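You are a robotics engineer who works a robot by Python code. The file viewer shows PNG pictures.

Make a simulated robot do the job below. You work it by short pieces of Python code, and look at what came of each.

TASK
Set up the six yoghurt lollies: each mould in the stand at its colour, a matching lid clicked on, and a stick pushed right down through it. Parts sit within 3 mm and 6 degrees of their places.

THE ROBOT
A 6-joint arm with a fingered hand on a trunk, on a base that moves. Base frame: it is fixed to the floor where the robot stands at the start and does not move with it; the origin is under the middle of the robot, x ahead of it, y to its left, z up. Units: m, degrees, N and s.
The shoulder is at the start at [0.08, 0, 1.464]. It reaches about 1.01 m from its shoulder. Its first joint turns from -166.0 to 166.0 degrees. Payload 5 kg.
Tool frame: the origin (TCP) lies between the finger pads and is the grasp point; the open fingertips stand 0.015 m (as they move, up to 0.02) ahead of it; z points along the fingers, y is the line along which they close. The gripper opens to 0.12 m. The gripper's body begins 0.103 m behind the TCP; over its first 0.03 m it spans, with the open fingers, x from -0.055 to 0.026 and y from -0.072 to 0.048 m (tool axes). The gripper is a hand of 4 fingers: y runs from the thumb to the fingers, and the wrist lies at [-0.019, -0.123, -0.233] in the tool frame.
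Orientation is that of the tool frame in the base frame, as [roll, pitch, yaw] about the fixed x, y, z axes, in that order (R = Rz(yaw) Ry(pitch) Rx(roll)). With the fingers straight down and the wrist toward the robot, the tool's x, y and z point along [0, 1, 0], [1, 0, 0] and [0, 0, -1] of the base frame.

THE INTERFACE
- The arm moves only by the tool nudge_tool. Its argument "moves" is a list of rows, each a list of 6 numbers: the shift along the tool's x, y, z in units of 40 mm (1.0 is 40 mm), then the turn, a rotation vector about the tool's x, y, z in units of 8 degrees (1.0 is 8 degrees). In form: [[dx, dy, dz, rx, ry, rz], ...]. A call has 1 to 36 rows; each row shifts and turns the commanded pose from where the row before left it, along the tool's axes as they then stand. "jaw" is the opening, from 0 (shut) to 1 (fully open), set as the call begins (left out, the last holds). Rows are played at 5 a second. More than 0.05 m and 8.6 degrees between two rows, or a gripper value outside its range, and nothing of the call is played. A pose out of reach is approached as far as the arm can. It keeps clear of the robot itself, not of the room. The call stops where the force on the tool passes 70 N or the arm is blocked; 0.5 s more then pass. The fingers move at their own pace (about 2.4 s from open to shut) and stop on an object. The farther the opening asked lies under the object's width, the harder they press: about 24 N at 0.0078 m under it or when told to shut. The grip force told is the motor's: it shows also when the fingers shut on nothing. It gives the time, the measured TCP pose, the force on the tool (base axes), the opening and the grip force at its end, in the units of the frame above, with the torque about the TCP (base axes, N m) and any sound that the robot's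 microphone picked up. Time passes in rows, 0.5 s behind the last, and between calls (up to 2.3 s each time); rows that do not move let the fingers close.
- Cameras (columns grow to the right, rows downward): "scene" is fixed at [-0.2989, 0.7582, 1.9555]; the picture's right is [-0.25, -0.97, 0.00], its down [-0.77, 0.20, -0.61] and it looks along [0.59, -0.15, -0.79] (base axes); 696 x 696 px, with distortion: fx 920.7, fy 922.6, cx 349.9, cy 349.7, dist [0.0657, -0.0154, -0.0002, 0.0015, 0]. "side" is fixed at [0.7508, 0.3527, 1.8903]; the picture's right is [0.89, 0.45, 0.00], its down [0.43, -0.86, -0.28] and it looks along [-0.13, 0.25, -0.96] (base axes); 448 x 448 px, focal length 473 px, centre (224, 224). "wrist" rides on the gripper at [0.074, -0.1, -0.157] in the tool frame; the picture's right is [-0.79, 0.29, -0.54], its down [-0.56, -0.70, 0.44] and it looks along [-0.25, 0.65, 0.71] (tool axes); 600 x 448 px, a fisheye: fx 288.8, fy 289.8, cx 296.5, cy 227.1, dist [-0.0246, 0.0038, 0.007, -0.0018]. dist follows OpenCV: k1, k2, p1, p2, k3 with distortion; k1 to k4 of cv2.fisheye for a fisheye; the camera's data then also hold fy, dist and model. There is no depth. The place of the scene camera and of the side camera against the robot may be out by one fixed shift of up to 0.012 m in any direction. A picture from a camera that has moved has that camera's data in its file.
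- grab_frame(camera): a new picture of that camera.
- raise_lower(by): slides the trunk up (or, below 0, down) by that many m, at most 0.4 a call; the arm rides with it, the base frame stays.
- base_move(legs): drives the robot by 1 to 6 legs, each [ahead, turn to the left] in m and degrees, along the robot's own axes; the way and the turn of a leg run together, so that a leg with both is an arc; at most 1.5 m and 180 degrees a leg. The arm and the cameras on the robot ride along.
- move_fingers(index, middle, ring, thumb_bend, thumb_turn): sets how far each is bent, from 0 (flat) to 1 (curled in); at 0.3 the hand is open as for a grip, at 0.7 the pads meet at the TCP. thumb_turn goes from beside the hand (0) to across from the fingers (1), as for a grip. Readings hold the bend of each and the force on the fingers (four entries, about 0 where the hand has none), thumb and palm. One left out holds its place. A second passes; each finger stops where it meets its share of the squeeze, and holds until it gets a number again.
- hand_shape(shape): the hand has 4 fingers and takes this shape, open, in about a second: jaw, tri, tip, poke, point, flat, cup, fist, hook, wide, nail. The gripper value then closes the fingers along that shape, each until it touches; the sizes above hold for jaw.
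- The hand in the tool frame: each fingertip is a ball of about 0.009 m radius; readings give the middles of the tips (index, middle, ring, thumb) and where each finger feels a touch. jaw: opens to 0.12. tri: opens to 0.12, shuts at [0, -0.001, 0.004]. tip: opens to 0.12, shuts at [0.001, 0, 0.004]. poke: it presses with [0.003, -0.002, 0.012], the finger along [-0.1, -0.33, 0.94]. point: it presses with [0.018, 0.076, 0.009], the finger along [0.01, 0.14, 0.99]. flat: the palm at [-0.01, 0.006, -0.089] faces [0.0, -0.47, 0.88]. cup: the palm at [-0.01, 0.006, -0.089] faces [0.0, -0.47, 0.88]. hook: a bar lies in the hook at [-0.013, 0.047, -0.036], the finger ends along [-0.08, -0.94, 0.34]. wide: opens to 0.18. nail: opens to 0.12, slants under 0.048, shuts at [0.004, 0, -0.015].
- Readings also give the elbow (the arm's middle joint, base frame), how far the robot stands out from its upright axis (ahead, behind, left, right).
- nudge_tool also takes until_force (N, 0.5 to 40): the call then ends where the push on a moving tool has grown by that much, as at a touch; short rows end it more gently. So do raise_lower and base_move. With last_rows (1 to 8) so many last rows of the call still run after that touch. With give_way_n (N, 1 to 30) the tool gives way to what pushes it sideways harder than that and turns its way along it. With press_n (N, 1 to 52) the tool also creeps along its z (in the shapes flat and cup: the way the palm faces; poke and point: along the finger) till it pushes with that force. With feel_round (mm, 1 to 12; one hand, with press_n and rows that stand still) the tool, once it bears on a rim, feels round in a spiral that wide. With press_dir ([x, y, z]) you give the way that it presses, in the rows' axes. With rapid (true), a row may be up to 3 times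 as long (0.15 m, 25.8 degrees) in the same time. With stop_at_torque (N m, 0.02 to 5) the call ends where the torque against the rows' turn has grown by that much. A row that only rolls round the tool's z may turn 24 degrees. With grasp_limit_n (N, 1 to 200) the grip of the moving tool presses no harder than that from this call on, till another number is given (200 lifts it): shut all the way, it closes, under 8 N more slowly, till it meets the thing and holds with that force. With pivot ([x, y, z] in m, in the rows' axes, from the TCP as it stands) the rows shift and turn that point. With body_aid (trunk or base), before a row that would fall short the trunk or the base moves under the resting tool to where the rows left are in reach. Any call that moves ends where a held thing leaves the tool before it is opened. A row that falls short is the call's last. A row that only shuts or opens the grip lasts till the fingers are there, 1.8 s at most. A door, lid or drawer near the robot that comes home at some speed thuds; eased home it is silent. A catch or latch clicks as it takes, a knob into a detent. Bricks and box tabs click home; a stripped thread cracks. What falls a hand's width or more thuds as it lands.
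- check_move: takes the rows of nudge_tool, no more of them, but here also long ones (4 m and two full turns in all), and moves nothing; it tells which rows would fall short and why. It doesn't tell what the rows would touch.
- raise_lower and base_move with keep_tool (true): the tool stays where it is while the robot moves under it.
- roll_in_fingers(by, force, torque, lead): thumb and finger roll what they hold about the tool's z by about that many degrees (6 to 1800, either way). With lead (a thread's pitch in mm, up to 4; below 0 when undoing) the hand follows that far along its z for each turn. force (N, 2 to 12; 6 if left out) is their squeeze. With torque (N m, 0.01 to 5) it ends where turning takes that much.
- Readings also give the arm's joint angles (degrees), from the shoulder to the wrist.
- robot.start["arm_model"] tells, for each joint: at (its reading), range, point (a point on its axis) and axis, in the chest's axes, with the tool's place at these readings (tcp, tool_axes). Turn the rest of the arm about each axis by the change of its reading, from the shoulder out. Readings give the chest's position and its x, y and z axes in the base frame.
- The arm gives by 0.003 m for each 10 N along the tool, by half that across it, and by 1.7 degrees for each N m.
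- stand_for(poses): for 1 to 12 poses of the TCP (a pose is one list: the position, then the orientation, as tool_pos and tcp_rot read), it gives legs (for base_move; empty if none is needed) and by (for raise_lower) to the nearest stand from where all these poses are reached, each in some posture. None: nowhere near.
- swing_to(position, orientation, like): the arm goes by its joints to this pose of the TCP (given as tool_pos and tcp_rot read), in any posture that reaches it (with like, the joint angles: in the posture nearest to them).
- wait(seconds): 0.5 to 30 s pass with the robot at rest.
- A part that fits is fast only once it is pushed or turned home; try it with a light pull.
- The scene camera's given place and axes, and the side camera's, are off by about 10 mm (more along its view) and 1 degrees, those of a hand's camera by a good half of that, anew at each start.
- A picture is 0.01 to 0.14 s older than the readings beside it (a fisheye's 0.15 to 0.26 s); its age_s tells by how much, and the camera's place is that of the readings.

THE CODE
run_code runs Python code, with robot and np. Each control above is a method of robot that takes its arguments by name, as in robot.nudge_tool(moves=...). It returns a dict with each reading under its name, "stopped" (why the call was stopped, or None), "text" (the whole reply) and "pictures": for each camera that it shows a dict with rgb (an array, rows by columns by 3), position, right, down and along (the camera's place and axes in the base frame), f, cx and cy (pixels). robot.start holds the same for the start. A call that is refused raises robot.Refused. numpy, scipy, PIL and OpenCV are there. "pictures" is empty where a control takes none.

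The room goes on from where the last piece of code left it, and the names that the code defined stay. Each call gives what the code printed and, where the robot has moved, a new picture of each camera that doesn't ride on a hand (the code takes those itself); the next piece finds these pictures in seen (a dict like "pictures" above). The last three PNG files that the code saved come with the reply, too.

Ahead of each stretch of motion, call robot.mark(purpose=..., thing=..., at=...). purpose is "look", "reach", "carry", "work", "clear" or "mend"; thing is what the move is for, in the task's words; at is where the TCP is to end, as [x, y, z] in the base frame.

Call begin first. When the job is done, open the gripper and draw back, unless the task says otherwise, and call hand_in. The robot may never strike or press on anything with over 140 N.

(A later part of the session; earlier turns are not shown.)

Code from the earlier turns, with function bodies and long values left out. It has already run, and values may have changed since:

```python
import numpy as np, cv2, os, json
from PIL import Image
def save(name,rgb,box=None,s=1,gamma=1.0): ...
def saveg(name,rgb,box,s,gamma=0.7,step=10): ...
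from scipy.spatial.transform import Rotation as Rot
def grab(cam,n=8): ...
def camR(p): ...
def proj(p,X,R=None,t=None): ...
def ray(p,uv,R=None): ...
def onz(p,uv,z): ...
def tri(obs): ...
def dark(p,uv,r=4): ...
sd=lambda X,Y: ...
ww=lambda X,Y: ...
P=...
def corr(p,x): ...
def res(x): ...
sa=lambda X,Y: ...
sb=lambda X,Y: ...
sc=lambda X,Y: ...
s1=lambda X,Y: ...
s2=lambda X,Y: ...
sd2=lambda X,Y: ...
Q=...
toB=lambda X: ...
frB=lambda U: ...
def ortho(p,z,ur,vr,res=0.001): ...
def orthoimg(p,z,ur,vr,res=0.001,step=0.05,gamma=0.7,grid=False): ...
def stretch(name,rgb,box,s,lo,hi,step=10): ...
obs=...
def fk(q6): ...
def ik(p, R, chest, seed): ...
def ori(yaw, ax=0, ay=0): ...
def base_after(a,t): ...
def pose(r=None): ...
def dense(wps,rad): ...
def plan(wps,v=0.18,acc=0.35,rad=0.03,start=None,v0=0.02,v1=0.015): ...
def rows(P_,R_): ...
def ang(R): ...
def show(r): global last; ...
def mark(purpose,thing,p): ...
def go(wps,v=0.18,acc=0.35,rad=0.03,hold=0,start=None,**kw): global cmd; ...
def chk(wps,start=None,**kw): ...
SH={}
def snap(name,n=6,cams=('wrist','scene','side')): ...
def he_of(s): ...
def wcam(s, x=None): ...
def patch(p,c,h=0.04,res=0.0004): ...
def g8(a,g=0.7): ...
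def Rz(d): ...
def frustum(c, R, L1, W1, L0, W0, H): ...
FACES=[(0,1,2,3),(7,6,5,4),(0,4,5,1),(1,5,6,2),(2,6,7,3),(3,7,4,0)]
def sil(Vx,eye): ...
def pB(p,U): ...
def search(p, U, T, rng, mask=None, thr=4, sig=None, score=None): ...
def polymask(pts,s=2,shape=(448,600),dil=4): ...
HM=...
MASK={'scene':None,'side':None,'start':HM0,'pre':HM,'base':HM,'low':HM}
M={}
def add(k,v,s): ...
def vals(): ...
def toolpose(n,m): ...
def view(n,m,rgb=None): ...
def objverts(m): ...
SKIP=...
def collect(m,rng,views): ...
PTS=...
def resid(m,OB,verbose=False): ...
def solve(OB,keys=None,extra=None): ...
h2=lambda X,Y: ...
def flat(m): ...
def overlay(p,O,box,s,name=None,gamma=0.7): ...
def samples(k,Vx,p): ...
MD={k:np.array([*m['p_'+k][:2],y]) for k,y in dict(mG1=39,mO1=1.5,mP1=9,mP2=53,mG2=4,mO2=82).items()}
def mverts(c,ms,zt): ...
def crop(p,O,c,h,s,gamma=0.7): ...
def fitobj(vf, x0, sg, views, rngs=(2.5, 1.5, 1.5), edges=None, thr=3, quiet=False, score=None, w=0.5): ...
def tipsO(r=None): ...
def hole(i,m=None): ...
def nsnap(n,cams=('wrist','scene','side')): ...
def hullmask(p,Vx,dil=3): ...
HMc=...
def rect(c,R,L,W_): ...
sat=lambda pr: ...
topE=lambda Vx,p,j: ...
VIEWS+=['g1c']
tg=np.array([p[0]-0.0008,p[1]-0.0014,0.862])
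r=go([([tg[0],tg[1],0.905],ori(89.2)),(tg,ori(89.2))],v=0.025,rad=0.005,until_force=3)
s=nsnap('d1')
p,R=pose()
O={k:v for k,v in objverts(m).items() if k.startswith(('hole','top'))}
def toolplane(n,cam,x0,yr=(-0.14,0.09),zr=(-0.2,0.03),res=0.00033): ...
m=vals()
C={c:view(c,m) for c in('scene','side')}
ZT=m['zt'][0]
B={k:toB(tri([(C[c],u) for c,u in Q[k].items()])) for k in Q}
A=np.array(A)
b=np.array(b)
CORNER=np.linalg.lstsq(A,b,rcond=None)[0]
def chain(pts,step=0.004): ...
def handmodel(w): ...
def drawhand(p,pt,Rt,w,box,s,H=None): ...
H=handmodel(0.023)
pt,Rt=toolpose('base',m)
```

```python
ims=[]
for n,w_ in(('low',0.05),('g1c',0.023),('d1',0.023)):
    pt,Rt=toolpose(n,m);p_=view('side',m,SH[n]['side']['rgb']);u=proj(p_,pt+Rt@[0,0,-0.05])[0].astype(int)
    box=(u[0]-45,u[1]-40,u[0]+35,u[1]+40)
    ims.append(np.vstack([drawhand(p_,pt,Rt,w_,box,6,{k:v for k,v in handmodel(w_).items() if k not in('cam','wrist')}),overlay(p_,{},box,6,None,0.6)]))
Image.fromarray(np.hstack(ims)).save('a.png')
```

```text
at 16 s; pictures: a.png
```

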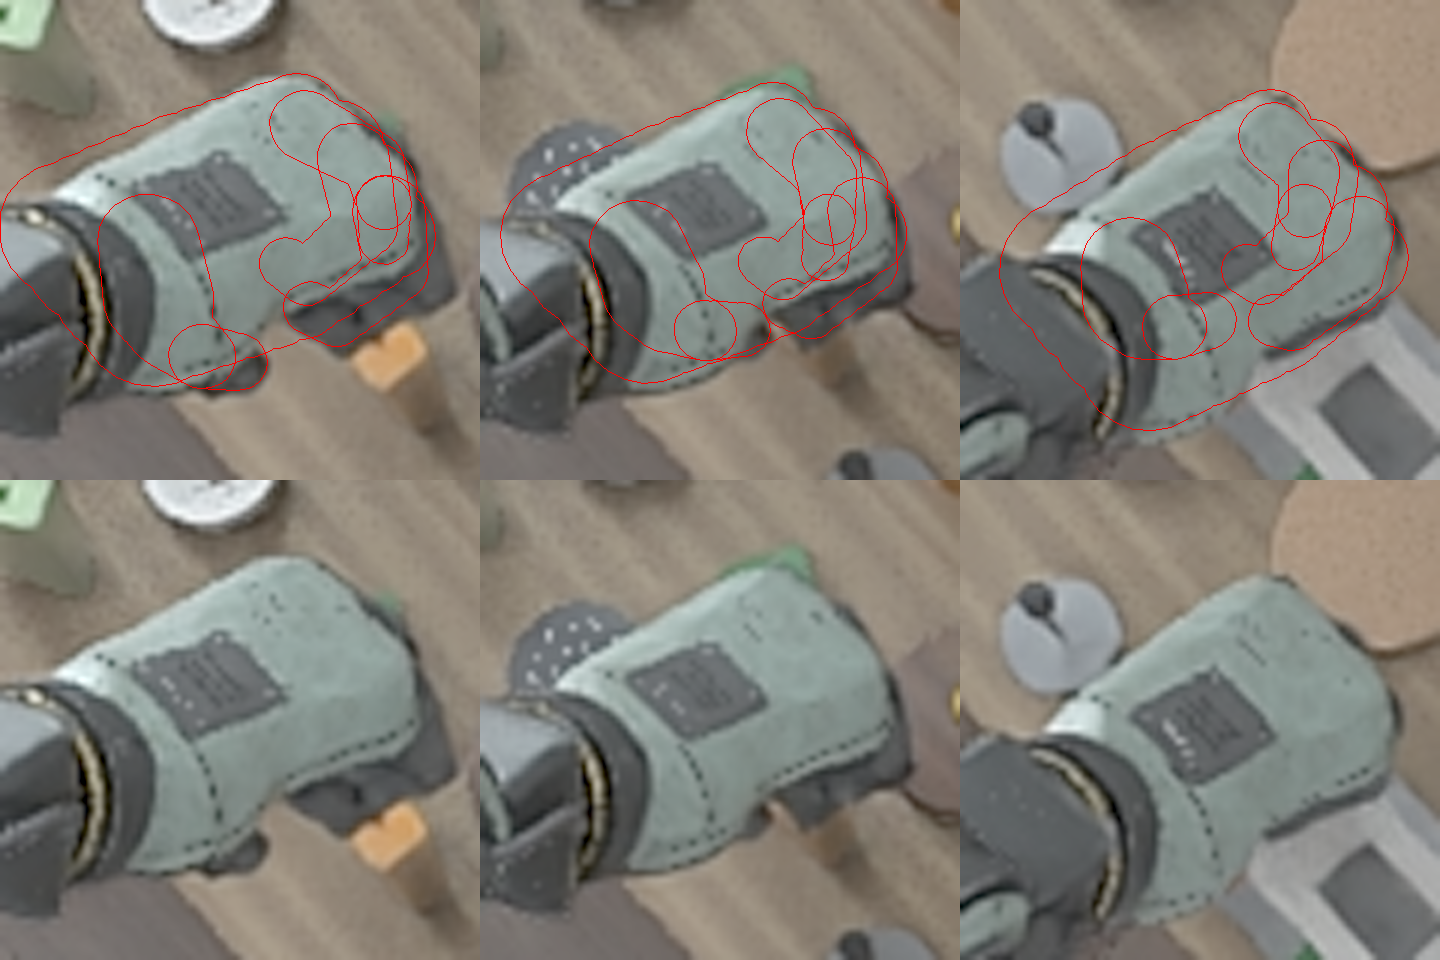

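```python
from scipy.spatial import cKDTree
_hm=handmodel
def handmodel(w):
    H=_hm(w)
    H['mid']=chain([(-0.010,0.036,-0.085,.012),(-0.011,0.033,-0.040,.012),(-0.011,0.0,-0.038,.0095),(-0.011,-0.003,-0.058,.009)])
    H['ring']=chain([(-0.034,0.032,-0.087,.012),(-0.036,0.031,-0.046,.012),(-0.034,-0.003,-0.044,.010),(-0.033,-0.008,-0.066,.009)])
    H['wrist']=chain([(-0.019,-0.062,-0.155,.034),(-0.019,-0.09,-0.19,.045),(-0.019,-0.123,-0.233,.062)],0.01)
    return H
def boxpts(Vx,st=0.002):
    out=[]
    for f in FACES:
        a,b,c,d=Vx[list(f)];n1=int(np.linalg.norm(b-a)/st)+2;n2=int(np.linalg.norm(d-a)/st)+2
        s_,t_=np.meshgrid(np.linspace(0,1,n1),np.linspace(0,1,n2));s_=s_.reshape(-1,1);t_=t_.reshape(-1,1)
        out.append((1-t_)*((1-s_)*a+s_*b)+t_*((1-s_)*d+s_*c))
    return np.vstack(out)
def cylpts(c,r,z0,z1,st=0.002):
    a=np.linspace(0,6.283,int(6.28*r/st)+4);out=[np.c_[c[0]+r*np.cos(a),c[1]+r*np.sin(a),np.full(len(a),z)] for z in np.arange(z1,z0,-st)]
    out+=[np.c_[c[0]+q*np.cos(a),c[1]+q*np.sin(a),np.full(len(a),z1)] for q in np.arange(0,r,st)];return np.vstack(out)
def bx(u0,u1,v0,v1,z0,z1): return boxpts(frustum(np.array([(u0+u1)/2,(v0+v1)/2,z1]),np.eye(3),u1-u0,v1-v0,u1-u0,v1-v0,z1-z0),0.003)
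OBS={}
def setobs(k,pts): OBS[k]=cKDTree(pts)
MS=np.array([0.047,0.028,0.036,0.020,0.084])
for k,c in MD.items(): setobs(k,boxpts(mverts(c,MS,ZT)))
setobs('mO1',boxpts(mverts([*hole(0)[:2],0],MS,ZT+0.008)))
O=objverts(m)
for k in('lG1','lO1','lG2','lP1','lP2','lO2'): setobs(k,np.vstack([boxpts(O[k]),boxpts(frustum(np.array([*m[k][:2],ZT+0.018]),Rz(m[k][2]),.02,.011,.02,.011,.008))]))
setobs('stand',np.vstack([bx(.301,.718,.629,.686,ZT,.838),bx(.297,.723,.615,.70,ZT,.795)]))
for k in('tube1','tube2','tube3','brown1','brown2','brown3'): setobs(k,cylpts(B[k],0.0095,ZT,B[k][2]))
setobs('gold',np.vstack([cylpts(B['gold'],0.0065,0.871,0.884),cylpts(B['gold'],0.002,0.8,0.871),cylpts(B['gold'],0.009,ZT,0.815)]))
setobs('bknob',np.vstack([cylpts(B['bknob'],0.007,ZT,0.851),cylpts(B['bknob'],0.025,ZT,0.793)]))
for i in range(1,7): b_=B['stick%d'%i];setobs('stick%d'%i,bx(b_[0]-.005,b_[0]+.005,b_[1]-.002,b_[1]+.002,0.81,0.897))
setobs('rack',np.vstack([bx(.166,.574,.917,.945,ZT,.812),bx(.166,.574,.908,.952,ZT,.793)]))
setobs('board',bx(.408,.755,.835,.878,ZT,.795))
for k in('rod1','rod2','rod3'): setobs(k,cylpts(B[k],0.005,ZT,1.073))
setobs('rodbase',bx(-.26,-.092,.612,.76,ZT,.808))
setobs('glass',cylpts((0.173,0.858),0.042,ZT,0.86));setobs('amber',cylpts((0.07,0.834),0.034,ZT,0.852));setobs('jug',cylpts((-0.125,0.825),0.038,ZT,0.88))
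setobs('tray',bx(-.062,.03,.795,.935,ZT,.803));setobs('wood',np.vstack([cylpts(m['wood'],0.044,ZT,0.797),cylpts(m['knob'],0.009,ZT,0.817)]))
setobs('disc',cylpts(m['disc'],0.03,ZT,0.801));setobs('fun',cylpts(m['fun'],0.03,ZT,0.806));setobs('cork',cylpts(m['cork'],0.044,ZT,0.796))
backwall=lambda u:CORNER[1]+(u-CORNER[0])*0.0105
def clear(p,R,w,skip=(),held=None,n=4,tipskip=(),H=None):
    H=dict(handmodel(w) if H is None else H);res=[]
    if held is not None: H['held']=held
    for hk,S_ in H.items():
        X=S_[:,:3]@R.T+p;r_=S_[:,3]
        res+=[((backwall(X[:,0])-X[:,1]-r_).min(),hk,'backwall'),((CORNER[0]-X[:,0]-r_).min(),hk,'endwall')]
        if hk not in('held','itip','ttip'): res.append(((X[:,2]-r_-ZT).min(),hk,'table'))
        for k,T in OBS.items():
            if k in skip or (k in tipskip and hk in('itip','ttip','held')): continue
            if np.any(X.min(0)-r_.max()-0.04>T.maxes) or np.any(X.max(0)+r_.max()+0.04<T.mins): continue
            res.append(((T.query(X)[0]-r_).min(),hk,k))
    res.sort();return res[:n]
fmt=lambda c:' '.join('%s/%s %.0f'%(a,b,d*1000) for d,a,b in c)
def pathclear(wps,w,start=None,rad=0.03,**kw):
    pp,RR=dense([pose() if start is None else start]+list(wps),rad);best={}
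    H=handmodel(w)
    for p_,R_ in list(zip(pp,RR.as_matrix()))[::5]+[(pp[-1],RR[-1].as_matrix())]:
        for d,a,b in clear(p_,R_,w,n=6,H=H,**kw):
            if d<best.get(b,(9,))[0]: best[b]=(d,a,b)
    print('path clearance:',fmt(sorted(best.values())[:6]))
Image.fromarray(overlay(view('scene',m),{'g':np.c_[0.173+0.042*np.cos(np.linspace(0,6.28,30)),0.858+0.042*np.sin(np.linspace(0,6.28,30)),np.full(30,0.86)],'a':np.c_[0.07+0.034*np.cos(np.linspace(0,6.28,30)),0.834+0.034*np.sin(np.linspace(0,6.28,30)),np.full(30,0.852)]},(140,330,280,530),4)).save('a.png')
c=MD['mO2'];g=np.array([c[0],c[1],0.860])
for yaw in(-10,0):
  for ax in(0,5,10):
    for ay in(-20,-25,-30,-35):
        print(yaw,ax,ay,fmt(clear(g,ori(yaw,ax,ay),0.038,tipskip=['mO2'])))
```

```text
-10 0 -20 cam/backwall -6 index/endwall 10 mid/mO2 13 index/mO2 13
-10 0 -25 cam/backwall 10 mid/mO2 11 index/endwall 11 index/mO2 13
-10 0 -30 mid/mO2 9 index/endwall 11 ring/gold 12 index/mO2 13
-10 0 -35 mid/mO2 7 ring/gold 8 index/endwall 12 index/mO2 13
-10 5 -20 cam/backwall -12 index/mO2 12 mid/mO2 13 index/endwall 13
-10 5 -25 cam/backwall 3 mid/mO2 11 index/mO2 12 ring/gold 12
-10 5 -30 ring/gold 8 mid/mO2 9 index/mO2 12 index/endwall 15
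-10 5 -35 ring/gold 4 mid/mO2 7 index/mO2 12 index/endwall 15
-10 10 -20 cam/backwall -18 index/mO2 12 mid/mO2 12 ring/gold 13
-10 10 -25 cam/backwall -4 ring/gold 9 mid/mO2 10 index/mO2 12
-10 10 -30 ring/gold 5 mid/mO2 8 cam/backwall 10 index/mO2 12
-10 10 -35 ring/gold 0 mid/mO2 7 index/mO2 11 thumb/mO2 17
0 0 -20 index/endwall 9 index/mO2 12 palm/endwall 12 cam/backwall 13
0 0 -25 index/endwall 9 mid/mO2 11 index/mO2 12 palm/endwall 12
0 0 -30 mid/mO2 8 index/endwall 9 palm/endwall 12 index/mO2 12
0 0 -35 mid/mO2 6 index/endwall 9 thumb/mO2 12 palm/endwall 12
0 5 -20 cam/backwall 9 index/mO2 12 index/endwall 12 mid/mO2 13
0 5 -25 mid/mO2 11 index/mO2 12 index/endwall 12 thumb/mO2 14
0 5 -30 mid/mO2 9 index/endwall 12 index/mO2 12 thumb/mO2 14
0 5 -35 mid/mO2 7 index/endwall 12 index/mO2 12 ring/gold 13
0 10 -20 cam/backwall 5 index/mO2 12 mid/mO2 12 thumb/mO2 15
0 10 -25 mid/mO2 10 index/mO2 12 ring/gold 14 thumb/mO2 15
0 10 -30 mid/mO2 9 ring/gold 11 index/mO2 12 thumb/mO2 15
0 10 -35 mid/mO2 7 ring/gold 8 index/mO2 12 thumb/mO2 15
at 16 s; pictures: a.png
```

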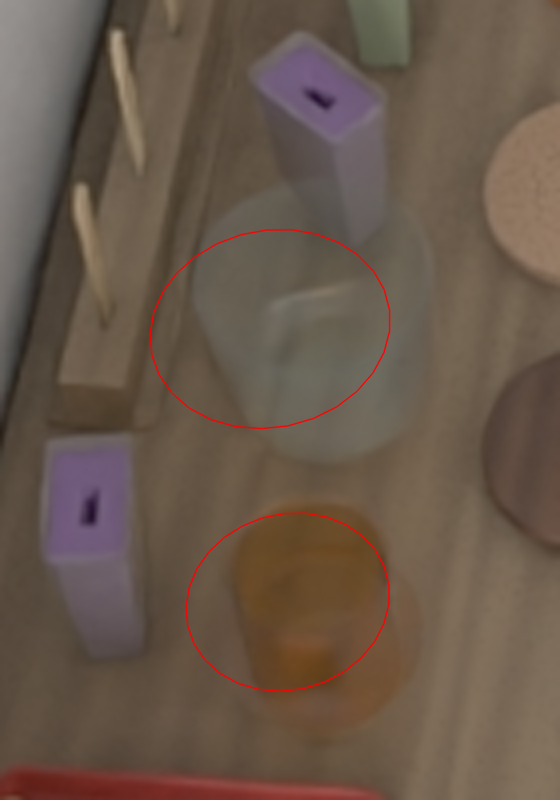

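```python
def edgesat(pr): 
    s_=pr/(pr.sum(-1,keepdims=True)+1);return s_*500
for k in MD:
    vv=[(view('scene',m),None),(view('side',m),None)]+([(view('base',m),HM),(view('low',m),HM),(view('g1c',m),HMc)] if k in('mG1','mP1') else [])
    if k=='mG1': vv=vv[1:]
    print(k,MD[k].round(4),m['p_'+k].round(4))
    xx=fitobj(lambda x:[rect(x[:3],Rz(x[3]),0.0432,0.0243)],[*MD[k][:2],0.862,MD[k][2]],[.002,.002,.0007,4],vv,edges=topE,score=edgesat,thr=2)
    MD[k]=np.array([xx[0],xx[1],xx[3]])
c=MD['mO2'];Rg=ori(-9,0,-26);g=np.array([c[0],c[1],0.861])+Rg@[-0.001,0.0015,0]
p,R=pose()
wps=[(p+[0,0,0.065],R),([0.70,0.84,0.965],ori(5,0,-22)),(g+[-0.004,-0.006,0.085],Rg),(g+[0,0,0.045],Rg)]
pathclear(wps,0.038,tipskip=['mO1','mO2']);pathclear([(g,Rg)],0.038,start=wps[-1],tipskip=['mO2'])
chk(wps+[(g,Rg)])
```

```text
mG1 [-0.0482  0.6417 37.9612] [-0.0493  0.6419  0.86  ]
  fit [-0.0448  0.6411  0.8655 37.0299] sd [0.0002 0.0002 0.0003 0.4762] n 116 med 0.52
mO1 [0.1604 0.6654 2.0051] [0.16   0.6647 0.8603]
  fit [0.1617 0.666  0.8621 5.052 ] sd [0.0004 0.0002 0.0006 1.0223] n 47 med 0.48
mP1 [ 0.095   0.9054 11.2232] [0.0944 0.905  0.8613]
  fit [0.095  0.9037 0.8613 9.7919] sd [0.0002 0.0002 0.0002 0.7985] n 113 med 0.32
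mP2 [ 0.2754  0.8585 53.0014] [0.274  0.858  0.8601]
  fit [ 0.2759  0.8586  0.8627 51.3685] sd [0.0004 0.0003 0.0005 1.204 ] n 50 med 0.6
mG2 [0.364  0.8535 8.6411] [0.3636 0.852  0.8603]
  fit [0.3658 0.8562 0.8615 6.8909] sd [0.0004 0.0003 0.0005 1.2352] n 31 med 0.26
mO2 [ 0.7586  0.9225 78.8297] [0.7594 0.9209 0.8604]
  fit [ 0.7599  0.9238  0.8612 81.3557] sd [0.0004 0.0004 0.0004 1.3379] n 37 med 0.39
path clearance: index/endwall 8 thumb/mO1 13 itip/stand 13 cam/backwall 15 index/table 102
path clearance: index/endwall 8 mid/mO2 11 cam/backwall 15
21 every row is in reach
fingertips at the last pose, as now bent (base frame): [[1.046, 0.604, 0.858], [1.006, 0.577, 0.919], [0.992, 0.557, 0.918], [1.009, 0.622, 0.86]]
at 16 s; pictures: scene, side
```

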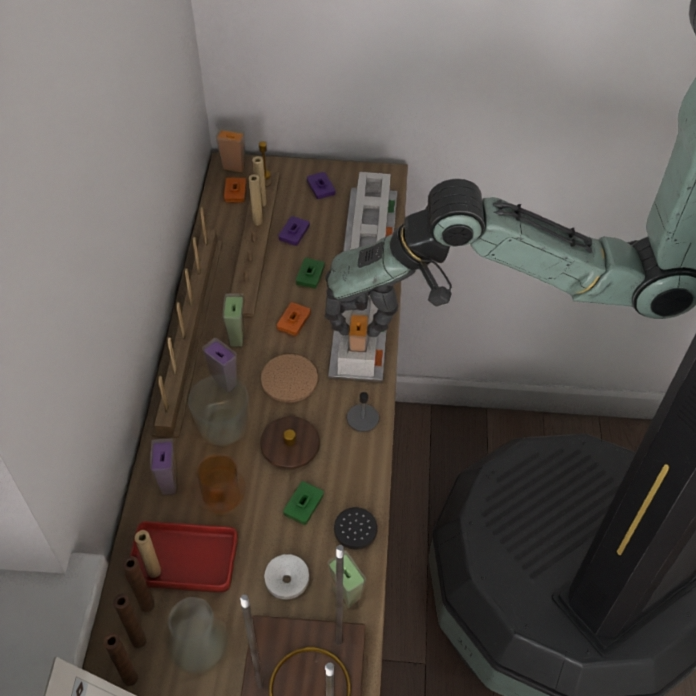

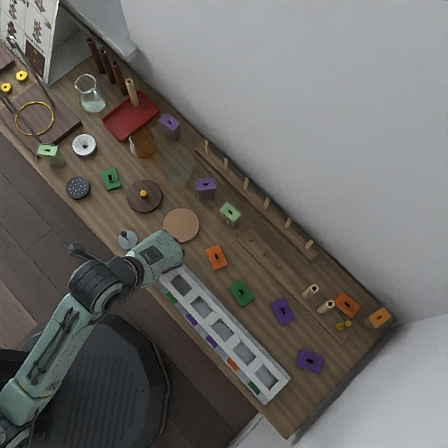

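```python
MD=dict(mG1=np.array([-0.0485,0.6418,38]),mO1=np.array([0.1604,0.6654,2]),mP1=np.array([0.0947,0.9052,10]),mP2=np.array([0.275,0.8583,52.5]),mG2=np.array([0.3638,0.853,6.5]),mO2=np.array([0.759,0.922,80]))
def go(wps,v=0.18,acc=0.35,rad=0.03,hold=0,start=None,lead=0,v1=0.015,**kw):
    global cmd
    P_,R_=plan(wps,v,acc,rad,start,v1=v1);m_=[[0]*6]*lead+rows(P_,R_)+[[0]*6]*hold
    assert len(m_)<=36,len(m_)
    r=show(robot.nudge_tool(moves=m_,**kw));p,R=pose()
    print('   rows',len(m_),'err mm',((p-P_[-1])*1000).round(1),'deg',np.degrees(Rot.from_matrix(R_[-1].T@R).as_rotvec()).round(2),'q',r['joint angles'])
    cmd=(P_[-1],R_[-1])
    return r
c=MD['mO2'];Rg=ori(-9,0,-26);g=np.array([c[0],c[1],0.861])+Rg@[-0.001,0.0015,0]
p,R=pose()
mark('reach','orange mould in the corner',g)
r=go([(p+[0,0,0.07],R),([0.69,0.84,0.965],ori(5,0,-22)),(g+[-0.008,-0.009,0.08],Rg),(g+[-0.003,-0.003,0.04],Rg)],jaw=0.32,lead=1,hold=1)
s=nsnap('a2');m=vals();p,R=pose()
O=dict(objverts(m),m=mverts(c,MS,ZT),**tipsO())
overlay(view('a2',m),O,(0,0,600,448),2,'a.png')
Image.fromarray(np.hstack([crop(view('side',m,s['side']['rgb']),O,g,50,7),crop(view('scene',m,s['scene']['rgb']),O,g,70,5)])).save('b.png')
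```

```text
t 21.9 p [0.7571 0.917  0.9023] yaw,zu,zv [-8.9  3.8 26. ] F [ 0.2 -0.7 -0.1] w 0.0392 gf 0.1 ff [0.0, 0.1, 0.1, 0.0, 0.0, 0.1] stop None
   | joints allow a turn about the tool's z of: [50.0, -150.0]
   rows 22 err mm [-0.2 -0.9  1.7] deg [ 0.14  0.3  -0.09] q [-29.1, 36.5, 0.0, 66.4, -32.5, -72.5, 88.1]
at 22 s; pictures: scene, side, a.png, b.png
```

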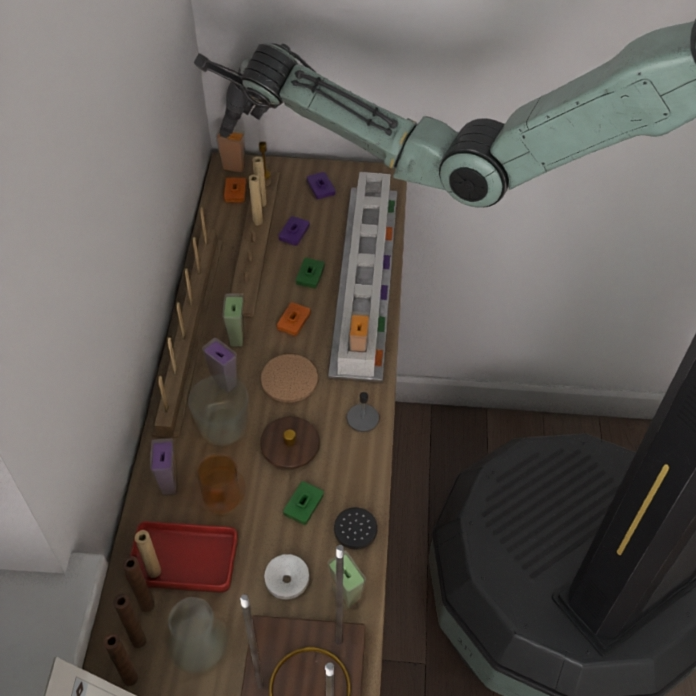

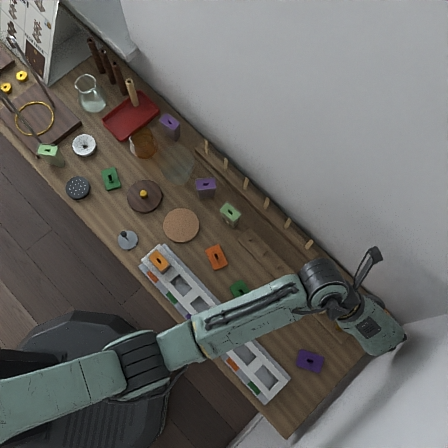

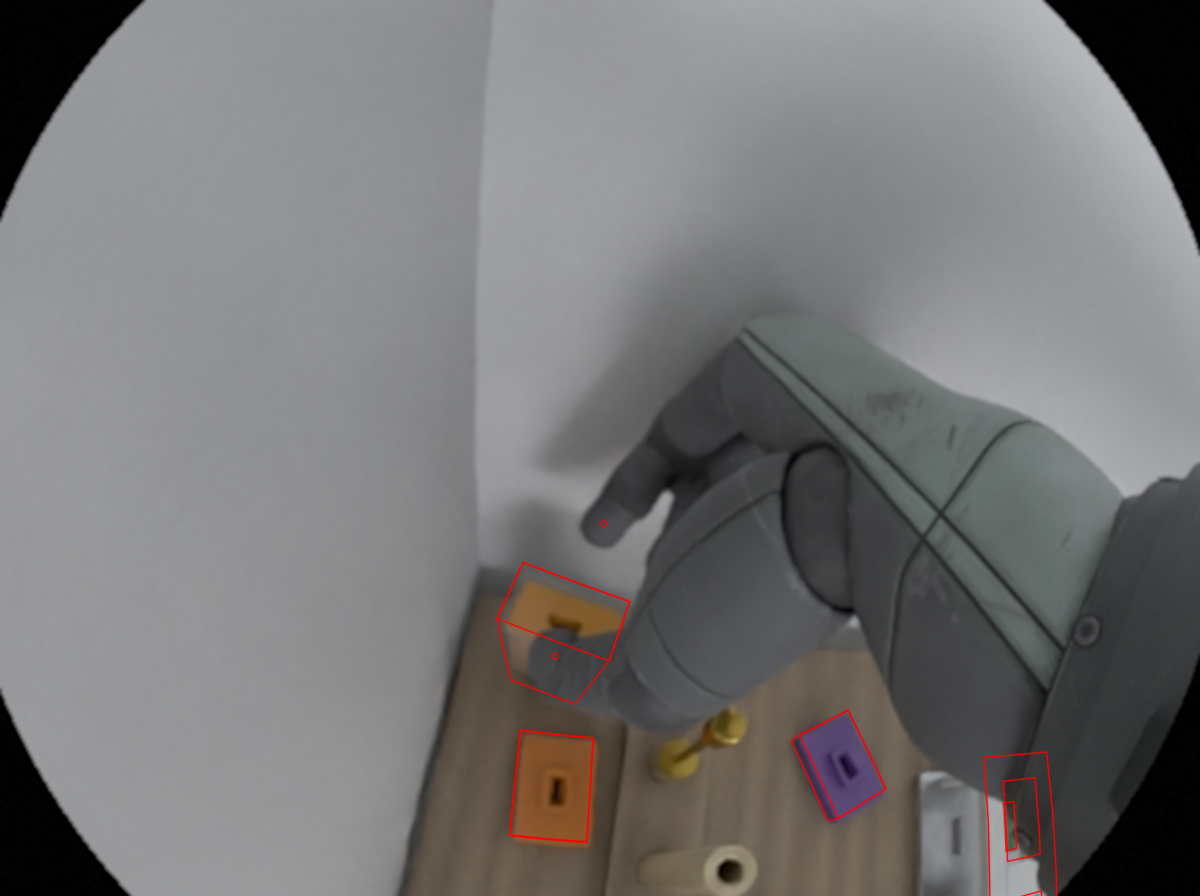

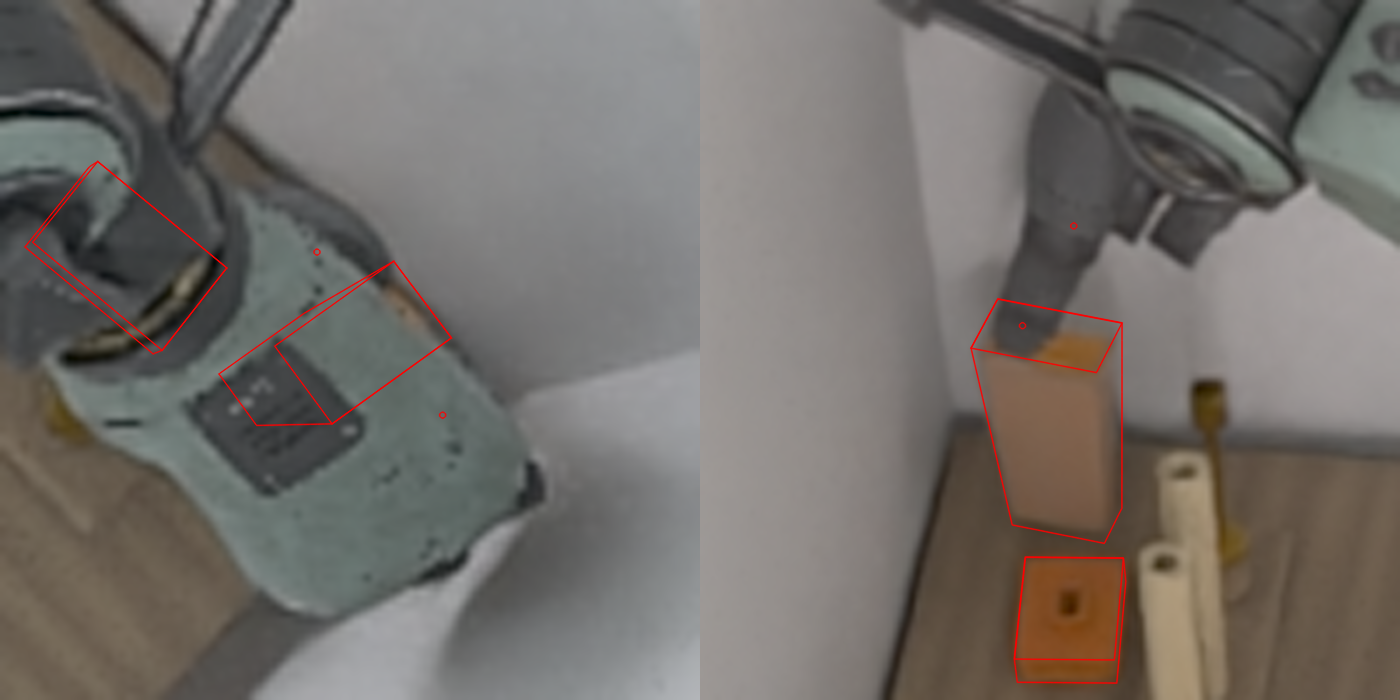

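```python
HMa=polymask([(578,530),(600,480),(735,335),(770,310),(830,315),(980,405),(1120,490),(1200,460),(1200,896),(1035,896),(1005,800),(900,730),(860,625),(700,725),(650,735),(545,700),(525,660),(545,628),(620,625),(650,545),(665,495),(610,552)])
MASK['a2']=HMa;SKIP['a2']=lambda k:k not in('lO2','lP2')
MASK['d1']=HMc|hullmask(view('d1',m),mverts([*hole(0)[:2],0],MS,ZT+0.008),4);SKIP['d1']=SKIP['h1']
PTS['p_tube2']['a2']=dark(s['wrist'],(364.5,435),7);print(PTS['p_tube2']['a2'])
VIEWS+=['a2','d1']
M['n_a2'][1][:3]=0.0007
for rng in(3,1.5):
    OB=collect(vals(),rng,VIEWS);SD=solve(OB,None,flat)
m=vals()
for k in('stand','st_dim','zt','he','scene','side','n_a2','n_d1','lO2','lP2','p_mO2','p_tube2','lid'): print(k,M[k][0].round(4),SD[k].round(4))
vv=[(view('scene',m),None),(view('side',m),None),(view('a2',m),HMa)]
xx=fitobj(lambda x:[mverts(x,[0.0456,0.0272,0.034,0.018,0.083],m['zt'][0])],MD['mO2'],[.002,.002,4],vv)
Image.fromarray(np.hstack([crop(view('a2',m),dict(m=mverts(xx,MS,m['zt'][0])),g,60,8),crop(view('a2',m),{},g,60,8)])).save('a.png')
```

```text
(np.float64(363.46127387721185), np.float64(434.86102731660753))
stand [0.5088 0.6572 0.1379] [0.0006 0.0011 0.0862]
st_dim [0.8388 0.0679 0.0462 0.0281 0.4153 0.0562] [0.0012 0.0001 0.0004 0.002  0.0009 0.002 ]
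zt [0.787] [0.0012]
he [-0.0005  0.0001 -0.0061  0.002  -0.0052 -0.0071] [0.0007 0.0008 0.0012 0.0019 0.001  0.0016]
scene [ 0.0075 -0.0007 -0.0091 -0.0162  0.006  -0.0099] [0.0018 0.0026 0.0028 0.0022 0.0014 0.0014]
side [ 0.016   0.0046  0.0031  0.013  -0.0032 -0.0021] [0.0028 0.0041 0.0024 0.0039 0.0024 0.0015]
n_a2 [ 0.0006 -0.     -0.0002 -0.001  -0.0007  0.0004] [0.0006 0.0006 0.0005 0.0018 0.0019 0.0018]
n_d1 [-0.0005  0.0005 -0.0002  0.0005 -0.0005  0.0019] [0.0003 0.0003 0.0003 0.0015 0.0012 0.0009]
lO2 [0.6967 0.9084 5.6783] [0.0008 0.0007 0.5835]
lP2 [ 0.7242  0.7554 27.7717] [0.0007 0.0007 0.7407]
p_mO2 [0.7577 0.9195 0.8614] [0.0015 0.0013 0.0016]
p_tube2 [0.663  0.8561 0.895 ] [0.0009 0.0008 0.0017]
lid [0.054  0.036  0.0106] [0.0002 0.0002 0.0003]
  fit [ 0.7608  0.9212 83.728 ] sd [0.0002 0.0001 0.8265] n 89 med 0.44
at 22 s; pictures: a.png
```

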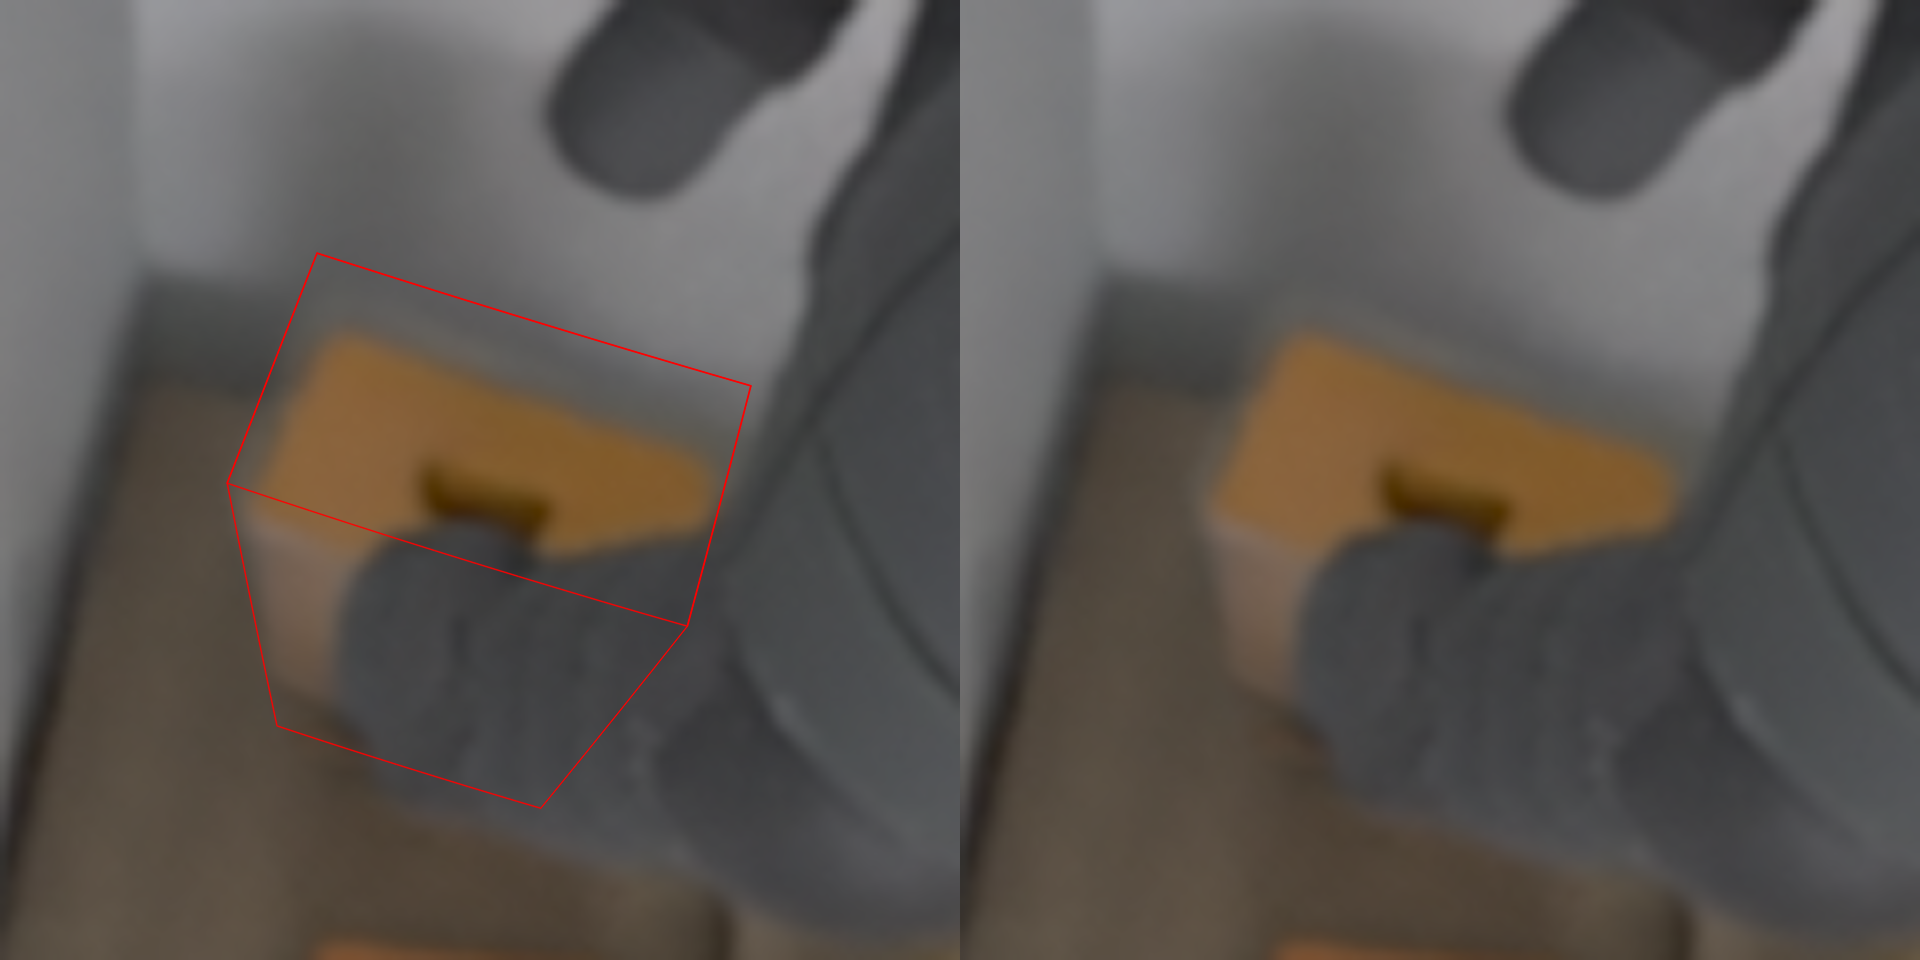

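```python
pv=view('a2',m);u0=pB(pv,g)[0].round().astype(int)-60
f8=lambda X,Y:(u0[0]+X/8-.5,u0[1]+Y/8-.5)
for nm,uv in dict(slot=(487,497),c1=(338,322),c2=(722,462),c3=(243,512)).items(): print(nm,toB(onz(pv,f8(*uv),0.8625)[0]).round(4))
print(toB(tri([(pv,f8(487,497)),(view('side',m),P['mO2']['side']),(view('scene',m),P['mO2']['scene'])])))
```

```text
slot [0.7578 0.9206 0.8625]
c1 [0.7743 0.9397 0.8625]
c2 [0.767  0.8971 0.8625]
c3 [0.7503 0.9446 0.8625]
[0.75817405 0.92001917 0.86094974]
at 22 s; pictures: none, as the robot has not moved
```

```python
PC=np.array([0.0007,-0.0015,0.0035]);ZT=0.7868
MD['mO2']=np.array([0.758,0.9205,80]);c=MD['mO2'];Rg=ori(-9.5,0,-26);g=np.array([c[0],c[1],0.854])-Rg@PC
r=go([(g+[0,0,0.025],Rg),(g,Rg)],v=0.06,rad=0.01)
print(r['fingertips'])
p,R=pose()
if r['stopped'] is None and max(r['finger forces'])<1 and np.linalg.norm((p-g)[:2])<0.0025:
    r=show(robot.nudge_tool(moves=[[0]*6],jaw=0));print(r['fingertips'])
s=nsnap('g2');m=vals();p,R=pose()
O=dict(m=mverts(c,MS,ZT),**tipsO())
Image.fromarray(np.hstack([crop(view('g2',m),O,g,100,4),crop(view('scene',m,s['scene']['rgb']),O,g,50,8)])).save('a.png')
```

```text
t 23.3 p [0.7589 0.9181 0.8567] yaw,zu,zv [-9.7  4.1 25.3] F [-0.1  0.2  1.2] w 0.0392 gf 0.2 ff [0.0, 0.0, 0.0, 0.1, 0.0, 0.0] stop None
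   | joints allow a turn about the tool's z of: [40.0, -140.0]
   rows 5 err mm [-0.3  0.  -0.1] deg [ 0.01 -0.3   0.18] q [-29.3, 37.2, 0.0, 57.6, -34.7, -66.8, 93.6]
[[-0.0008, 0.028, 0.0047], [-0.0106, -0.0044, -0.0548], [-0.0329, -0.0087, -0.065], [-0.0004, -0.0304, 0.0028]]
t 24.8 p [0.7588 0.918  0.8567] yaw,zu,zv [-9.7  4.1 25.3] F [ 0.3 -0.2  0. ] w 0.0251 gf 11.7 ff [9.8, 0.0, 0.0, 0.0, 9.8, 0.1] stop None
   | mean force: [0.14, -0.16, -0.01]
   | touch: [[0.001, 0.0115, 0.0039], -, -, [0.0005, -0.0161, 0.002]]
   | joints allow a turn about the tool's z of: [40.0, -140.0]
[[0.0021, 0.0166, 0.0051], [-0.0117, -0.0052, -0.0622], [-0.0332, -0.008, -0.0713], [0.0002, -0.0237, 0.0026]]
at 25 s; pictures: scene, side, a.png
```

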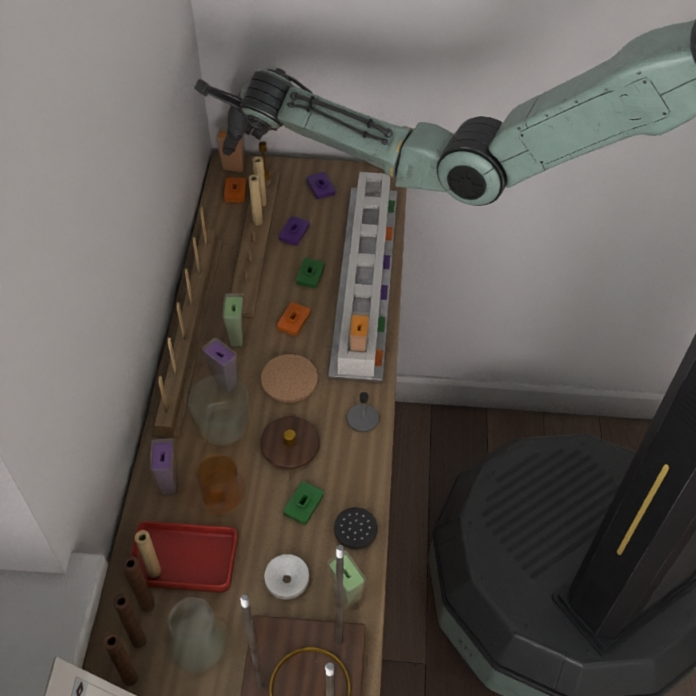

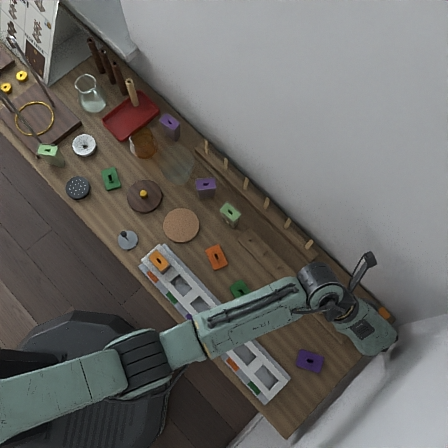

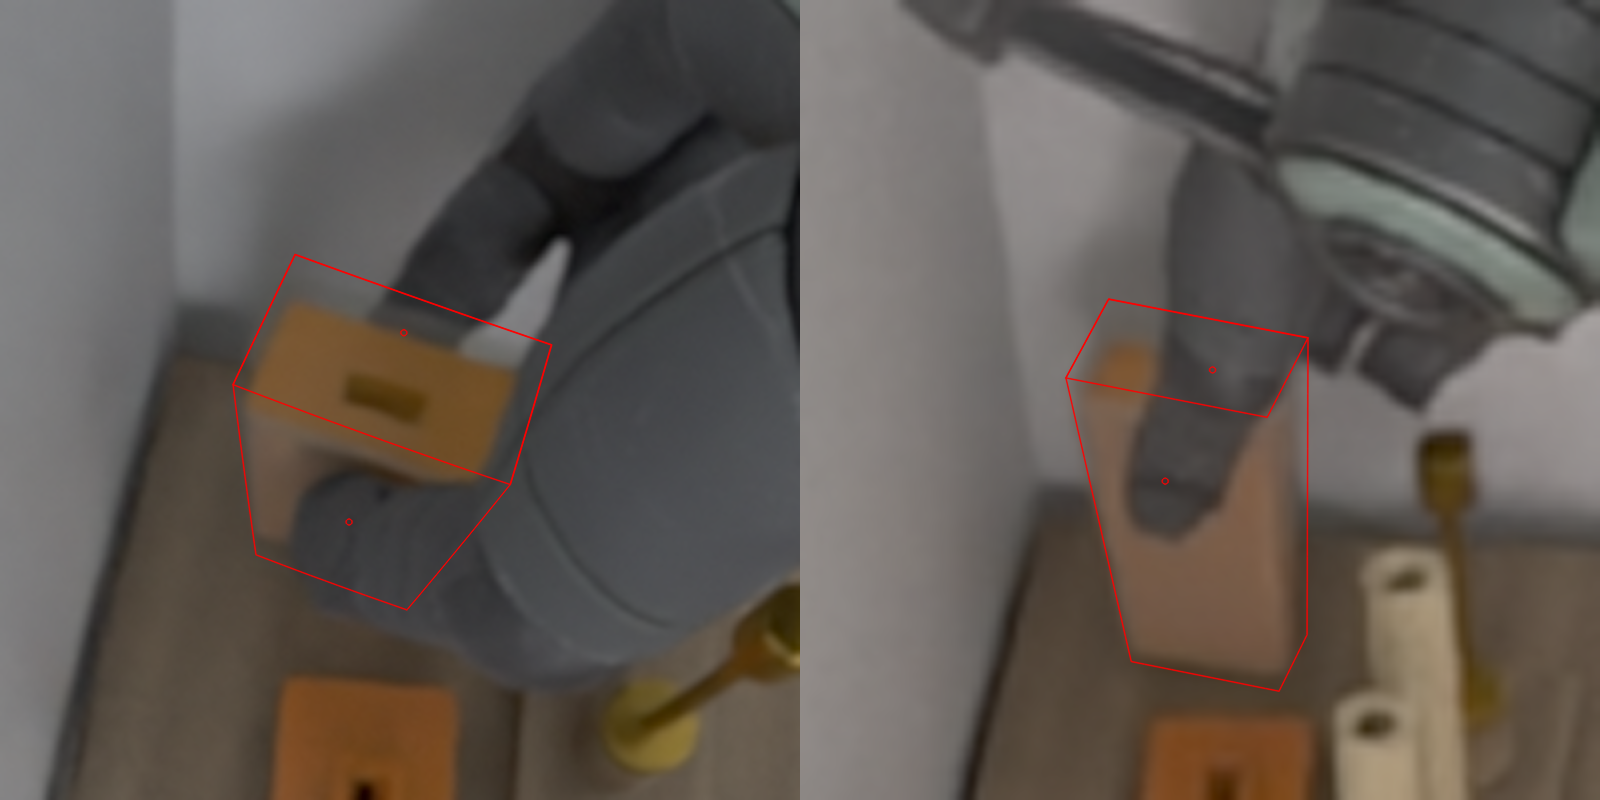

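```python
def heldmould(c,p,R):
    Vx=mverts(c,MS-[.008,.008,.008,.008,.008],ZT+.004);pts=boxpts(Vx,0.008)
    return np.c_[(pts-p)@R,np.full(len(pts),0.004)]
def place_pose(c,p,R,i,z):
    # tool pose that puts a thing at c (u,v,yaw), held at (p,R), over hole i with the TCP at height z
    h=hole(i);dy=(M['stand'][0][2]-c[2]+90)%180-90;Q_=Rz(dy)
    o=Q_@(p-np.array([c[0],c[1],p[2]]));return np.array([h[0]+o[0],h[1]+o[1],z]),Q_@R
p,R=pose();cc_=c.copy();cc_[2]=-99
h=hole(4);Q_=Rz(99.5);o=Q_@(p-np.array([c[0],c[1],p[2]]));tg=np.array([h[0]+o[0],h[1]+o[1],0.917]);Rt_=Q_@R
wps=[(p+[-0.003,-0.004,0.115],R),([0.68,0.80,0.985],Rz(35)@R),([tg[0],tg[1],0.96],Rt_),(tg,Rt_)]
pathclear(wps,0.025,skip=['mO2'],held=heldmould(c,p,R),rad=[0.025,0.06,0.03]);pathclear([(tg-[0,0,.053],Rt_)],0.038,start=wps[-1],skip=['mO2'])
chk(wps,rad=[0.025,0.06,0.03])
```

```text
path clearance: held/stand 9 ring/gold 12 index/endwall 14 cam/backwall 17 held/lO2 20 held/tube2 24
path clearance: itip/stand 13 wrist/endwall 28 index/table 83
20 every row is in reach
fingertips at the last pose, as now bent (base frame): [[0.802, 0.43, 0.912], [0.833, 0.395, 0.967], [0.854, 0.384, 0.966], [0.791, 0.39, 0.913]]
at 25 s; pictures: scene, side
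```

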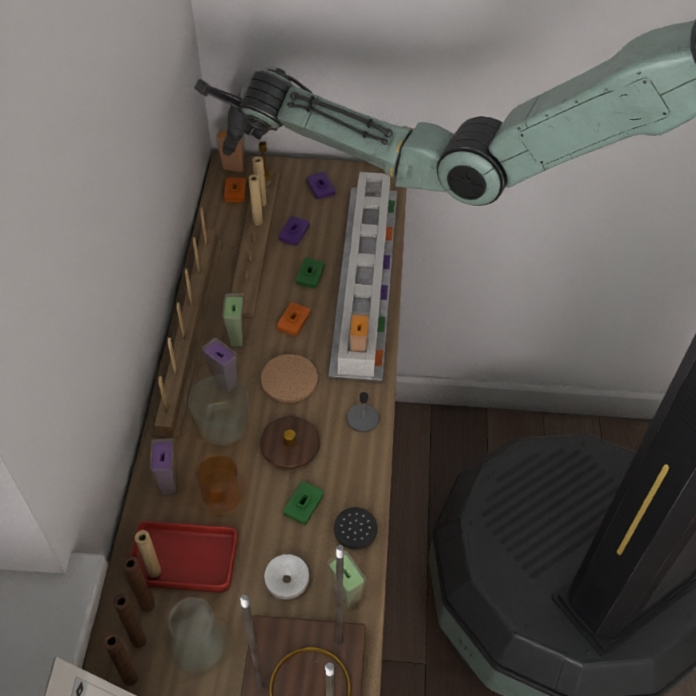

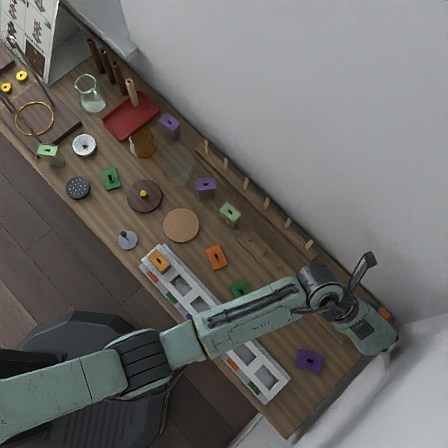

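```python
def inhand(c,p,R):
    # mould rim centre and axes in the tool frame
    return R.T@(np.array([c[0],c[1],ZT+0.083])-p),R.T@Rz(c[2])
IH=inhand(c,p,R)
mark('carry','orange mould',[tg[0],tg[1],0.865])
r=go(wps,rad=[0.025,0.06,0.03],hold=1)
MSt=np.array([0.046,0.0275,0.035,0.019,0.083])
def look(n,extra={}):
    s=nsnap(n);m=vals();p,R=pose()
    O={k:v for k,v in objverts(m).items() if k.startswith(('hole','top'))}
    if IH is not None: O['m']=frustum(p+R@IH[0],R@IH[1],*MSt)
    O.update(extra)
    Image.fromarray(np.hstack([crop(view(n,m),O,p-[0,0,.04],100,4),crop(view('scene',m,s['scene']['rgb']),O,p-[0,0,.04],50,8)])).save('a.png');return s
s=look('h2')
```

```text
t 29.2 p [0.6136 0.6587 0.9146] yaw,zu,zv [ 90.1 -25.9  -0.2] F [-0.   0.4 -1.7] w 0.024 gf 12.4 ff [10.8, 0.0, 0.0, 0.0, 10.8, 0.1] stop None
   | touch: [[0.0022, 0.0118, 0.0038], -, -, [0.0018, -0.0159, 0.0033]]
   | joints allow a turn about the tool's z of: [70.0, -40.0]
   rows 21 err mm [ 0.5 -0.  -2.4] deg [ 0.19  0.2  -0.18] q [-1.3, 13.2, 0.0, 106.6, 44.5, -104.0, -22.6]
at 29 s; pictures: scene, side, a.png
```

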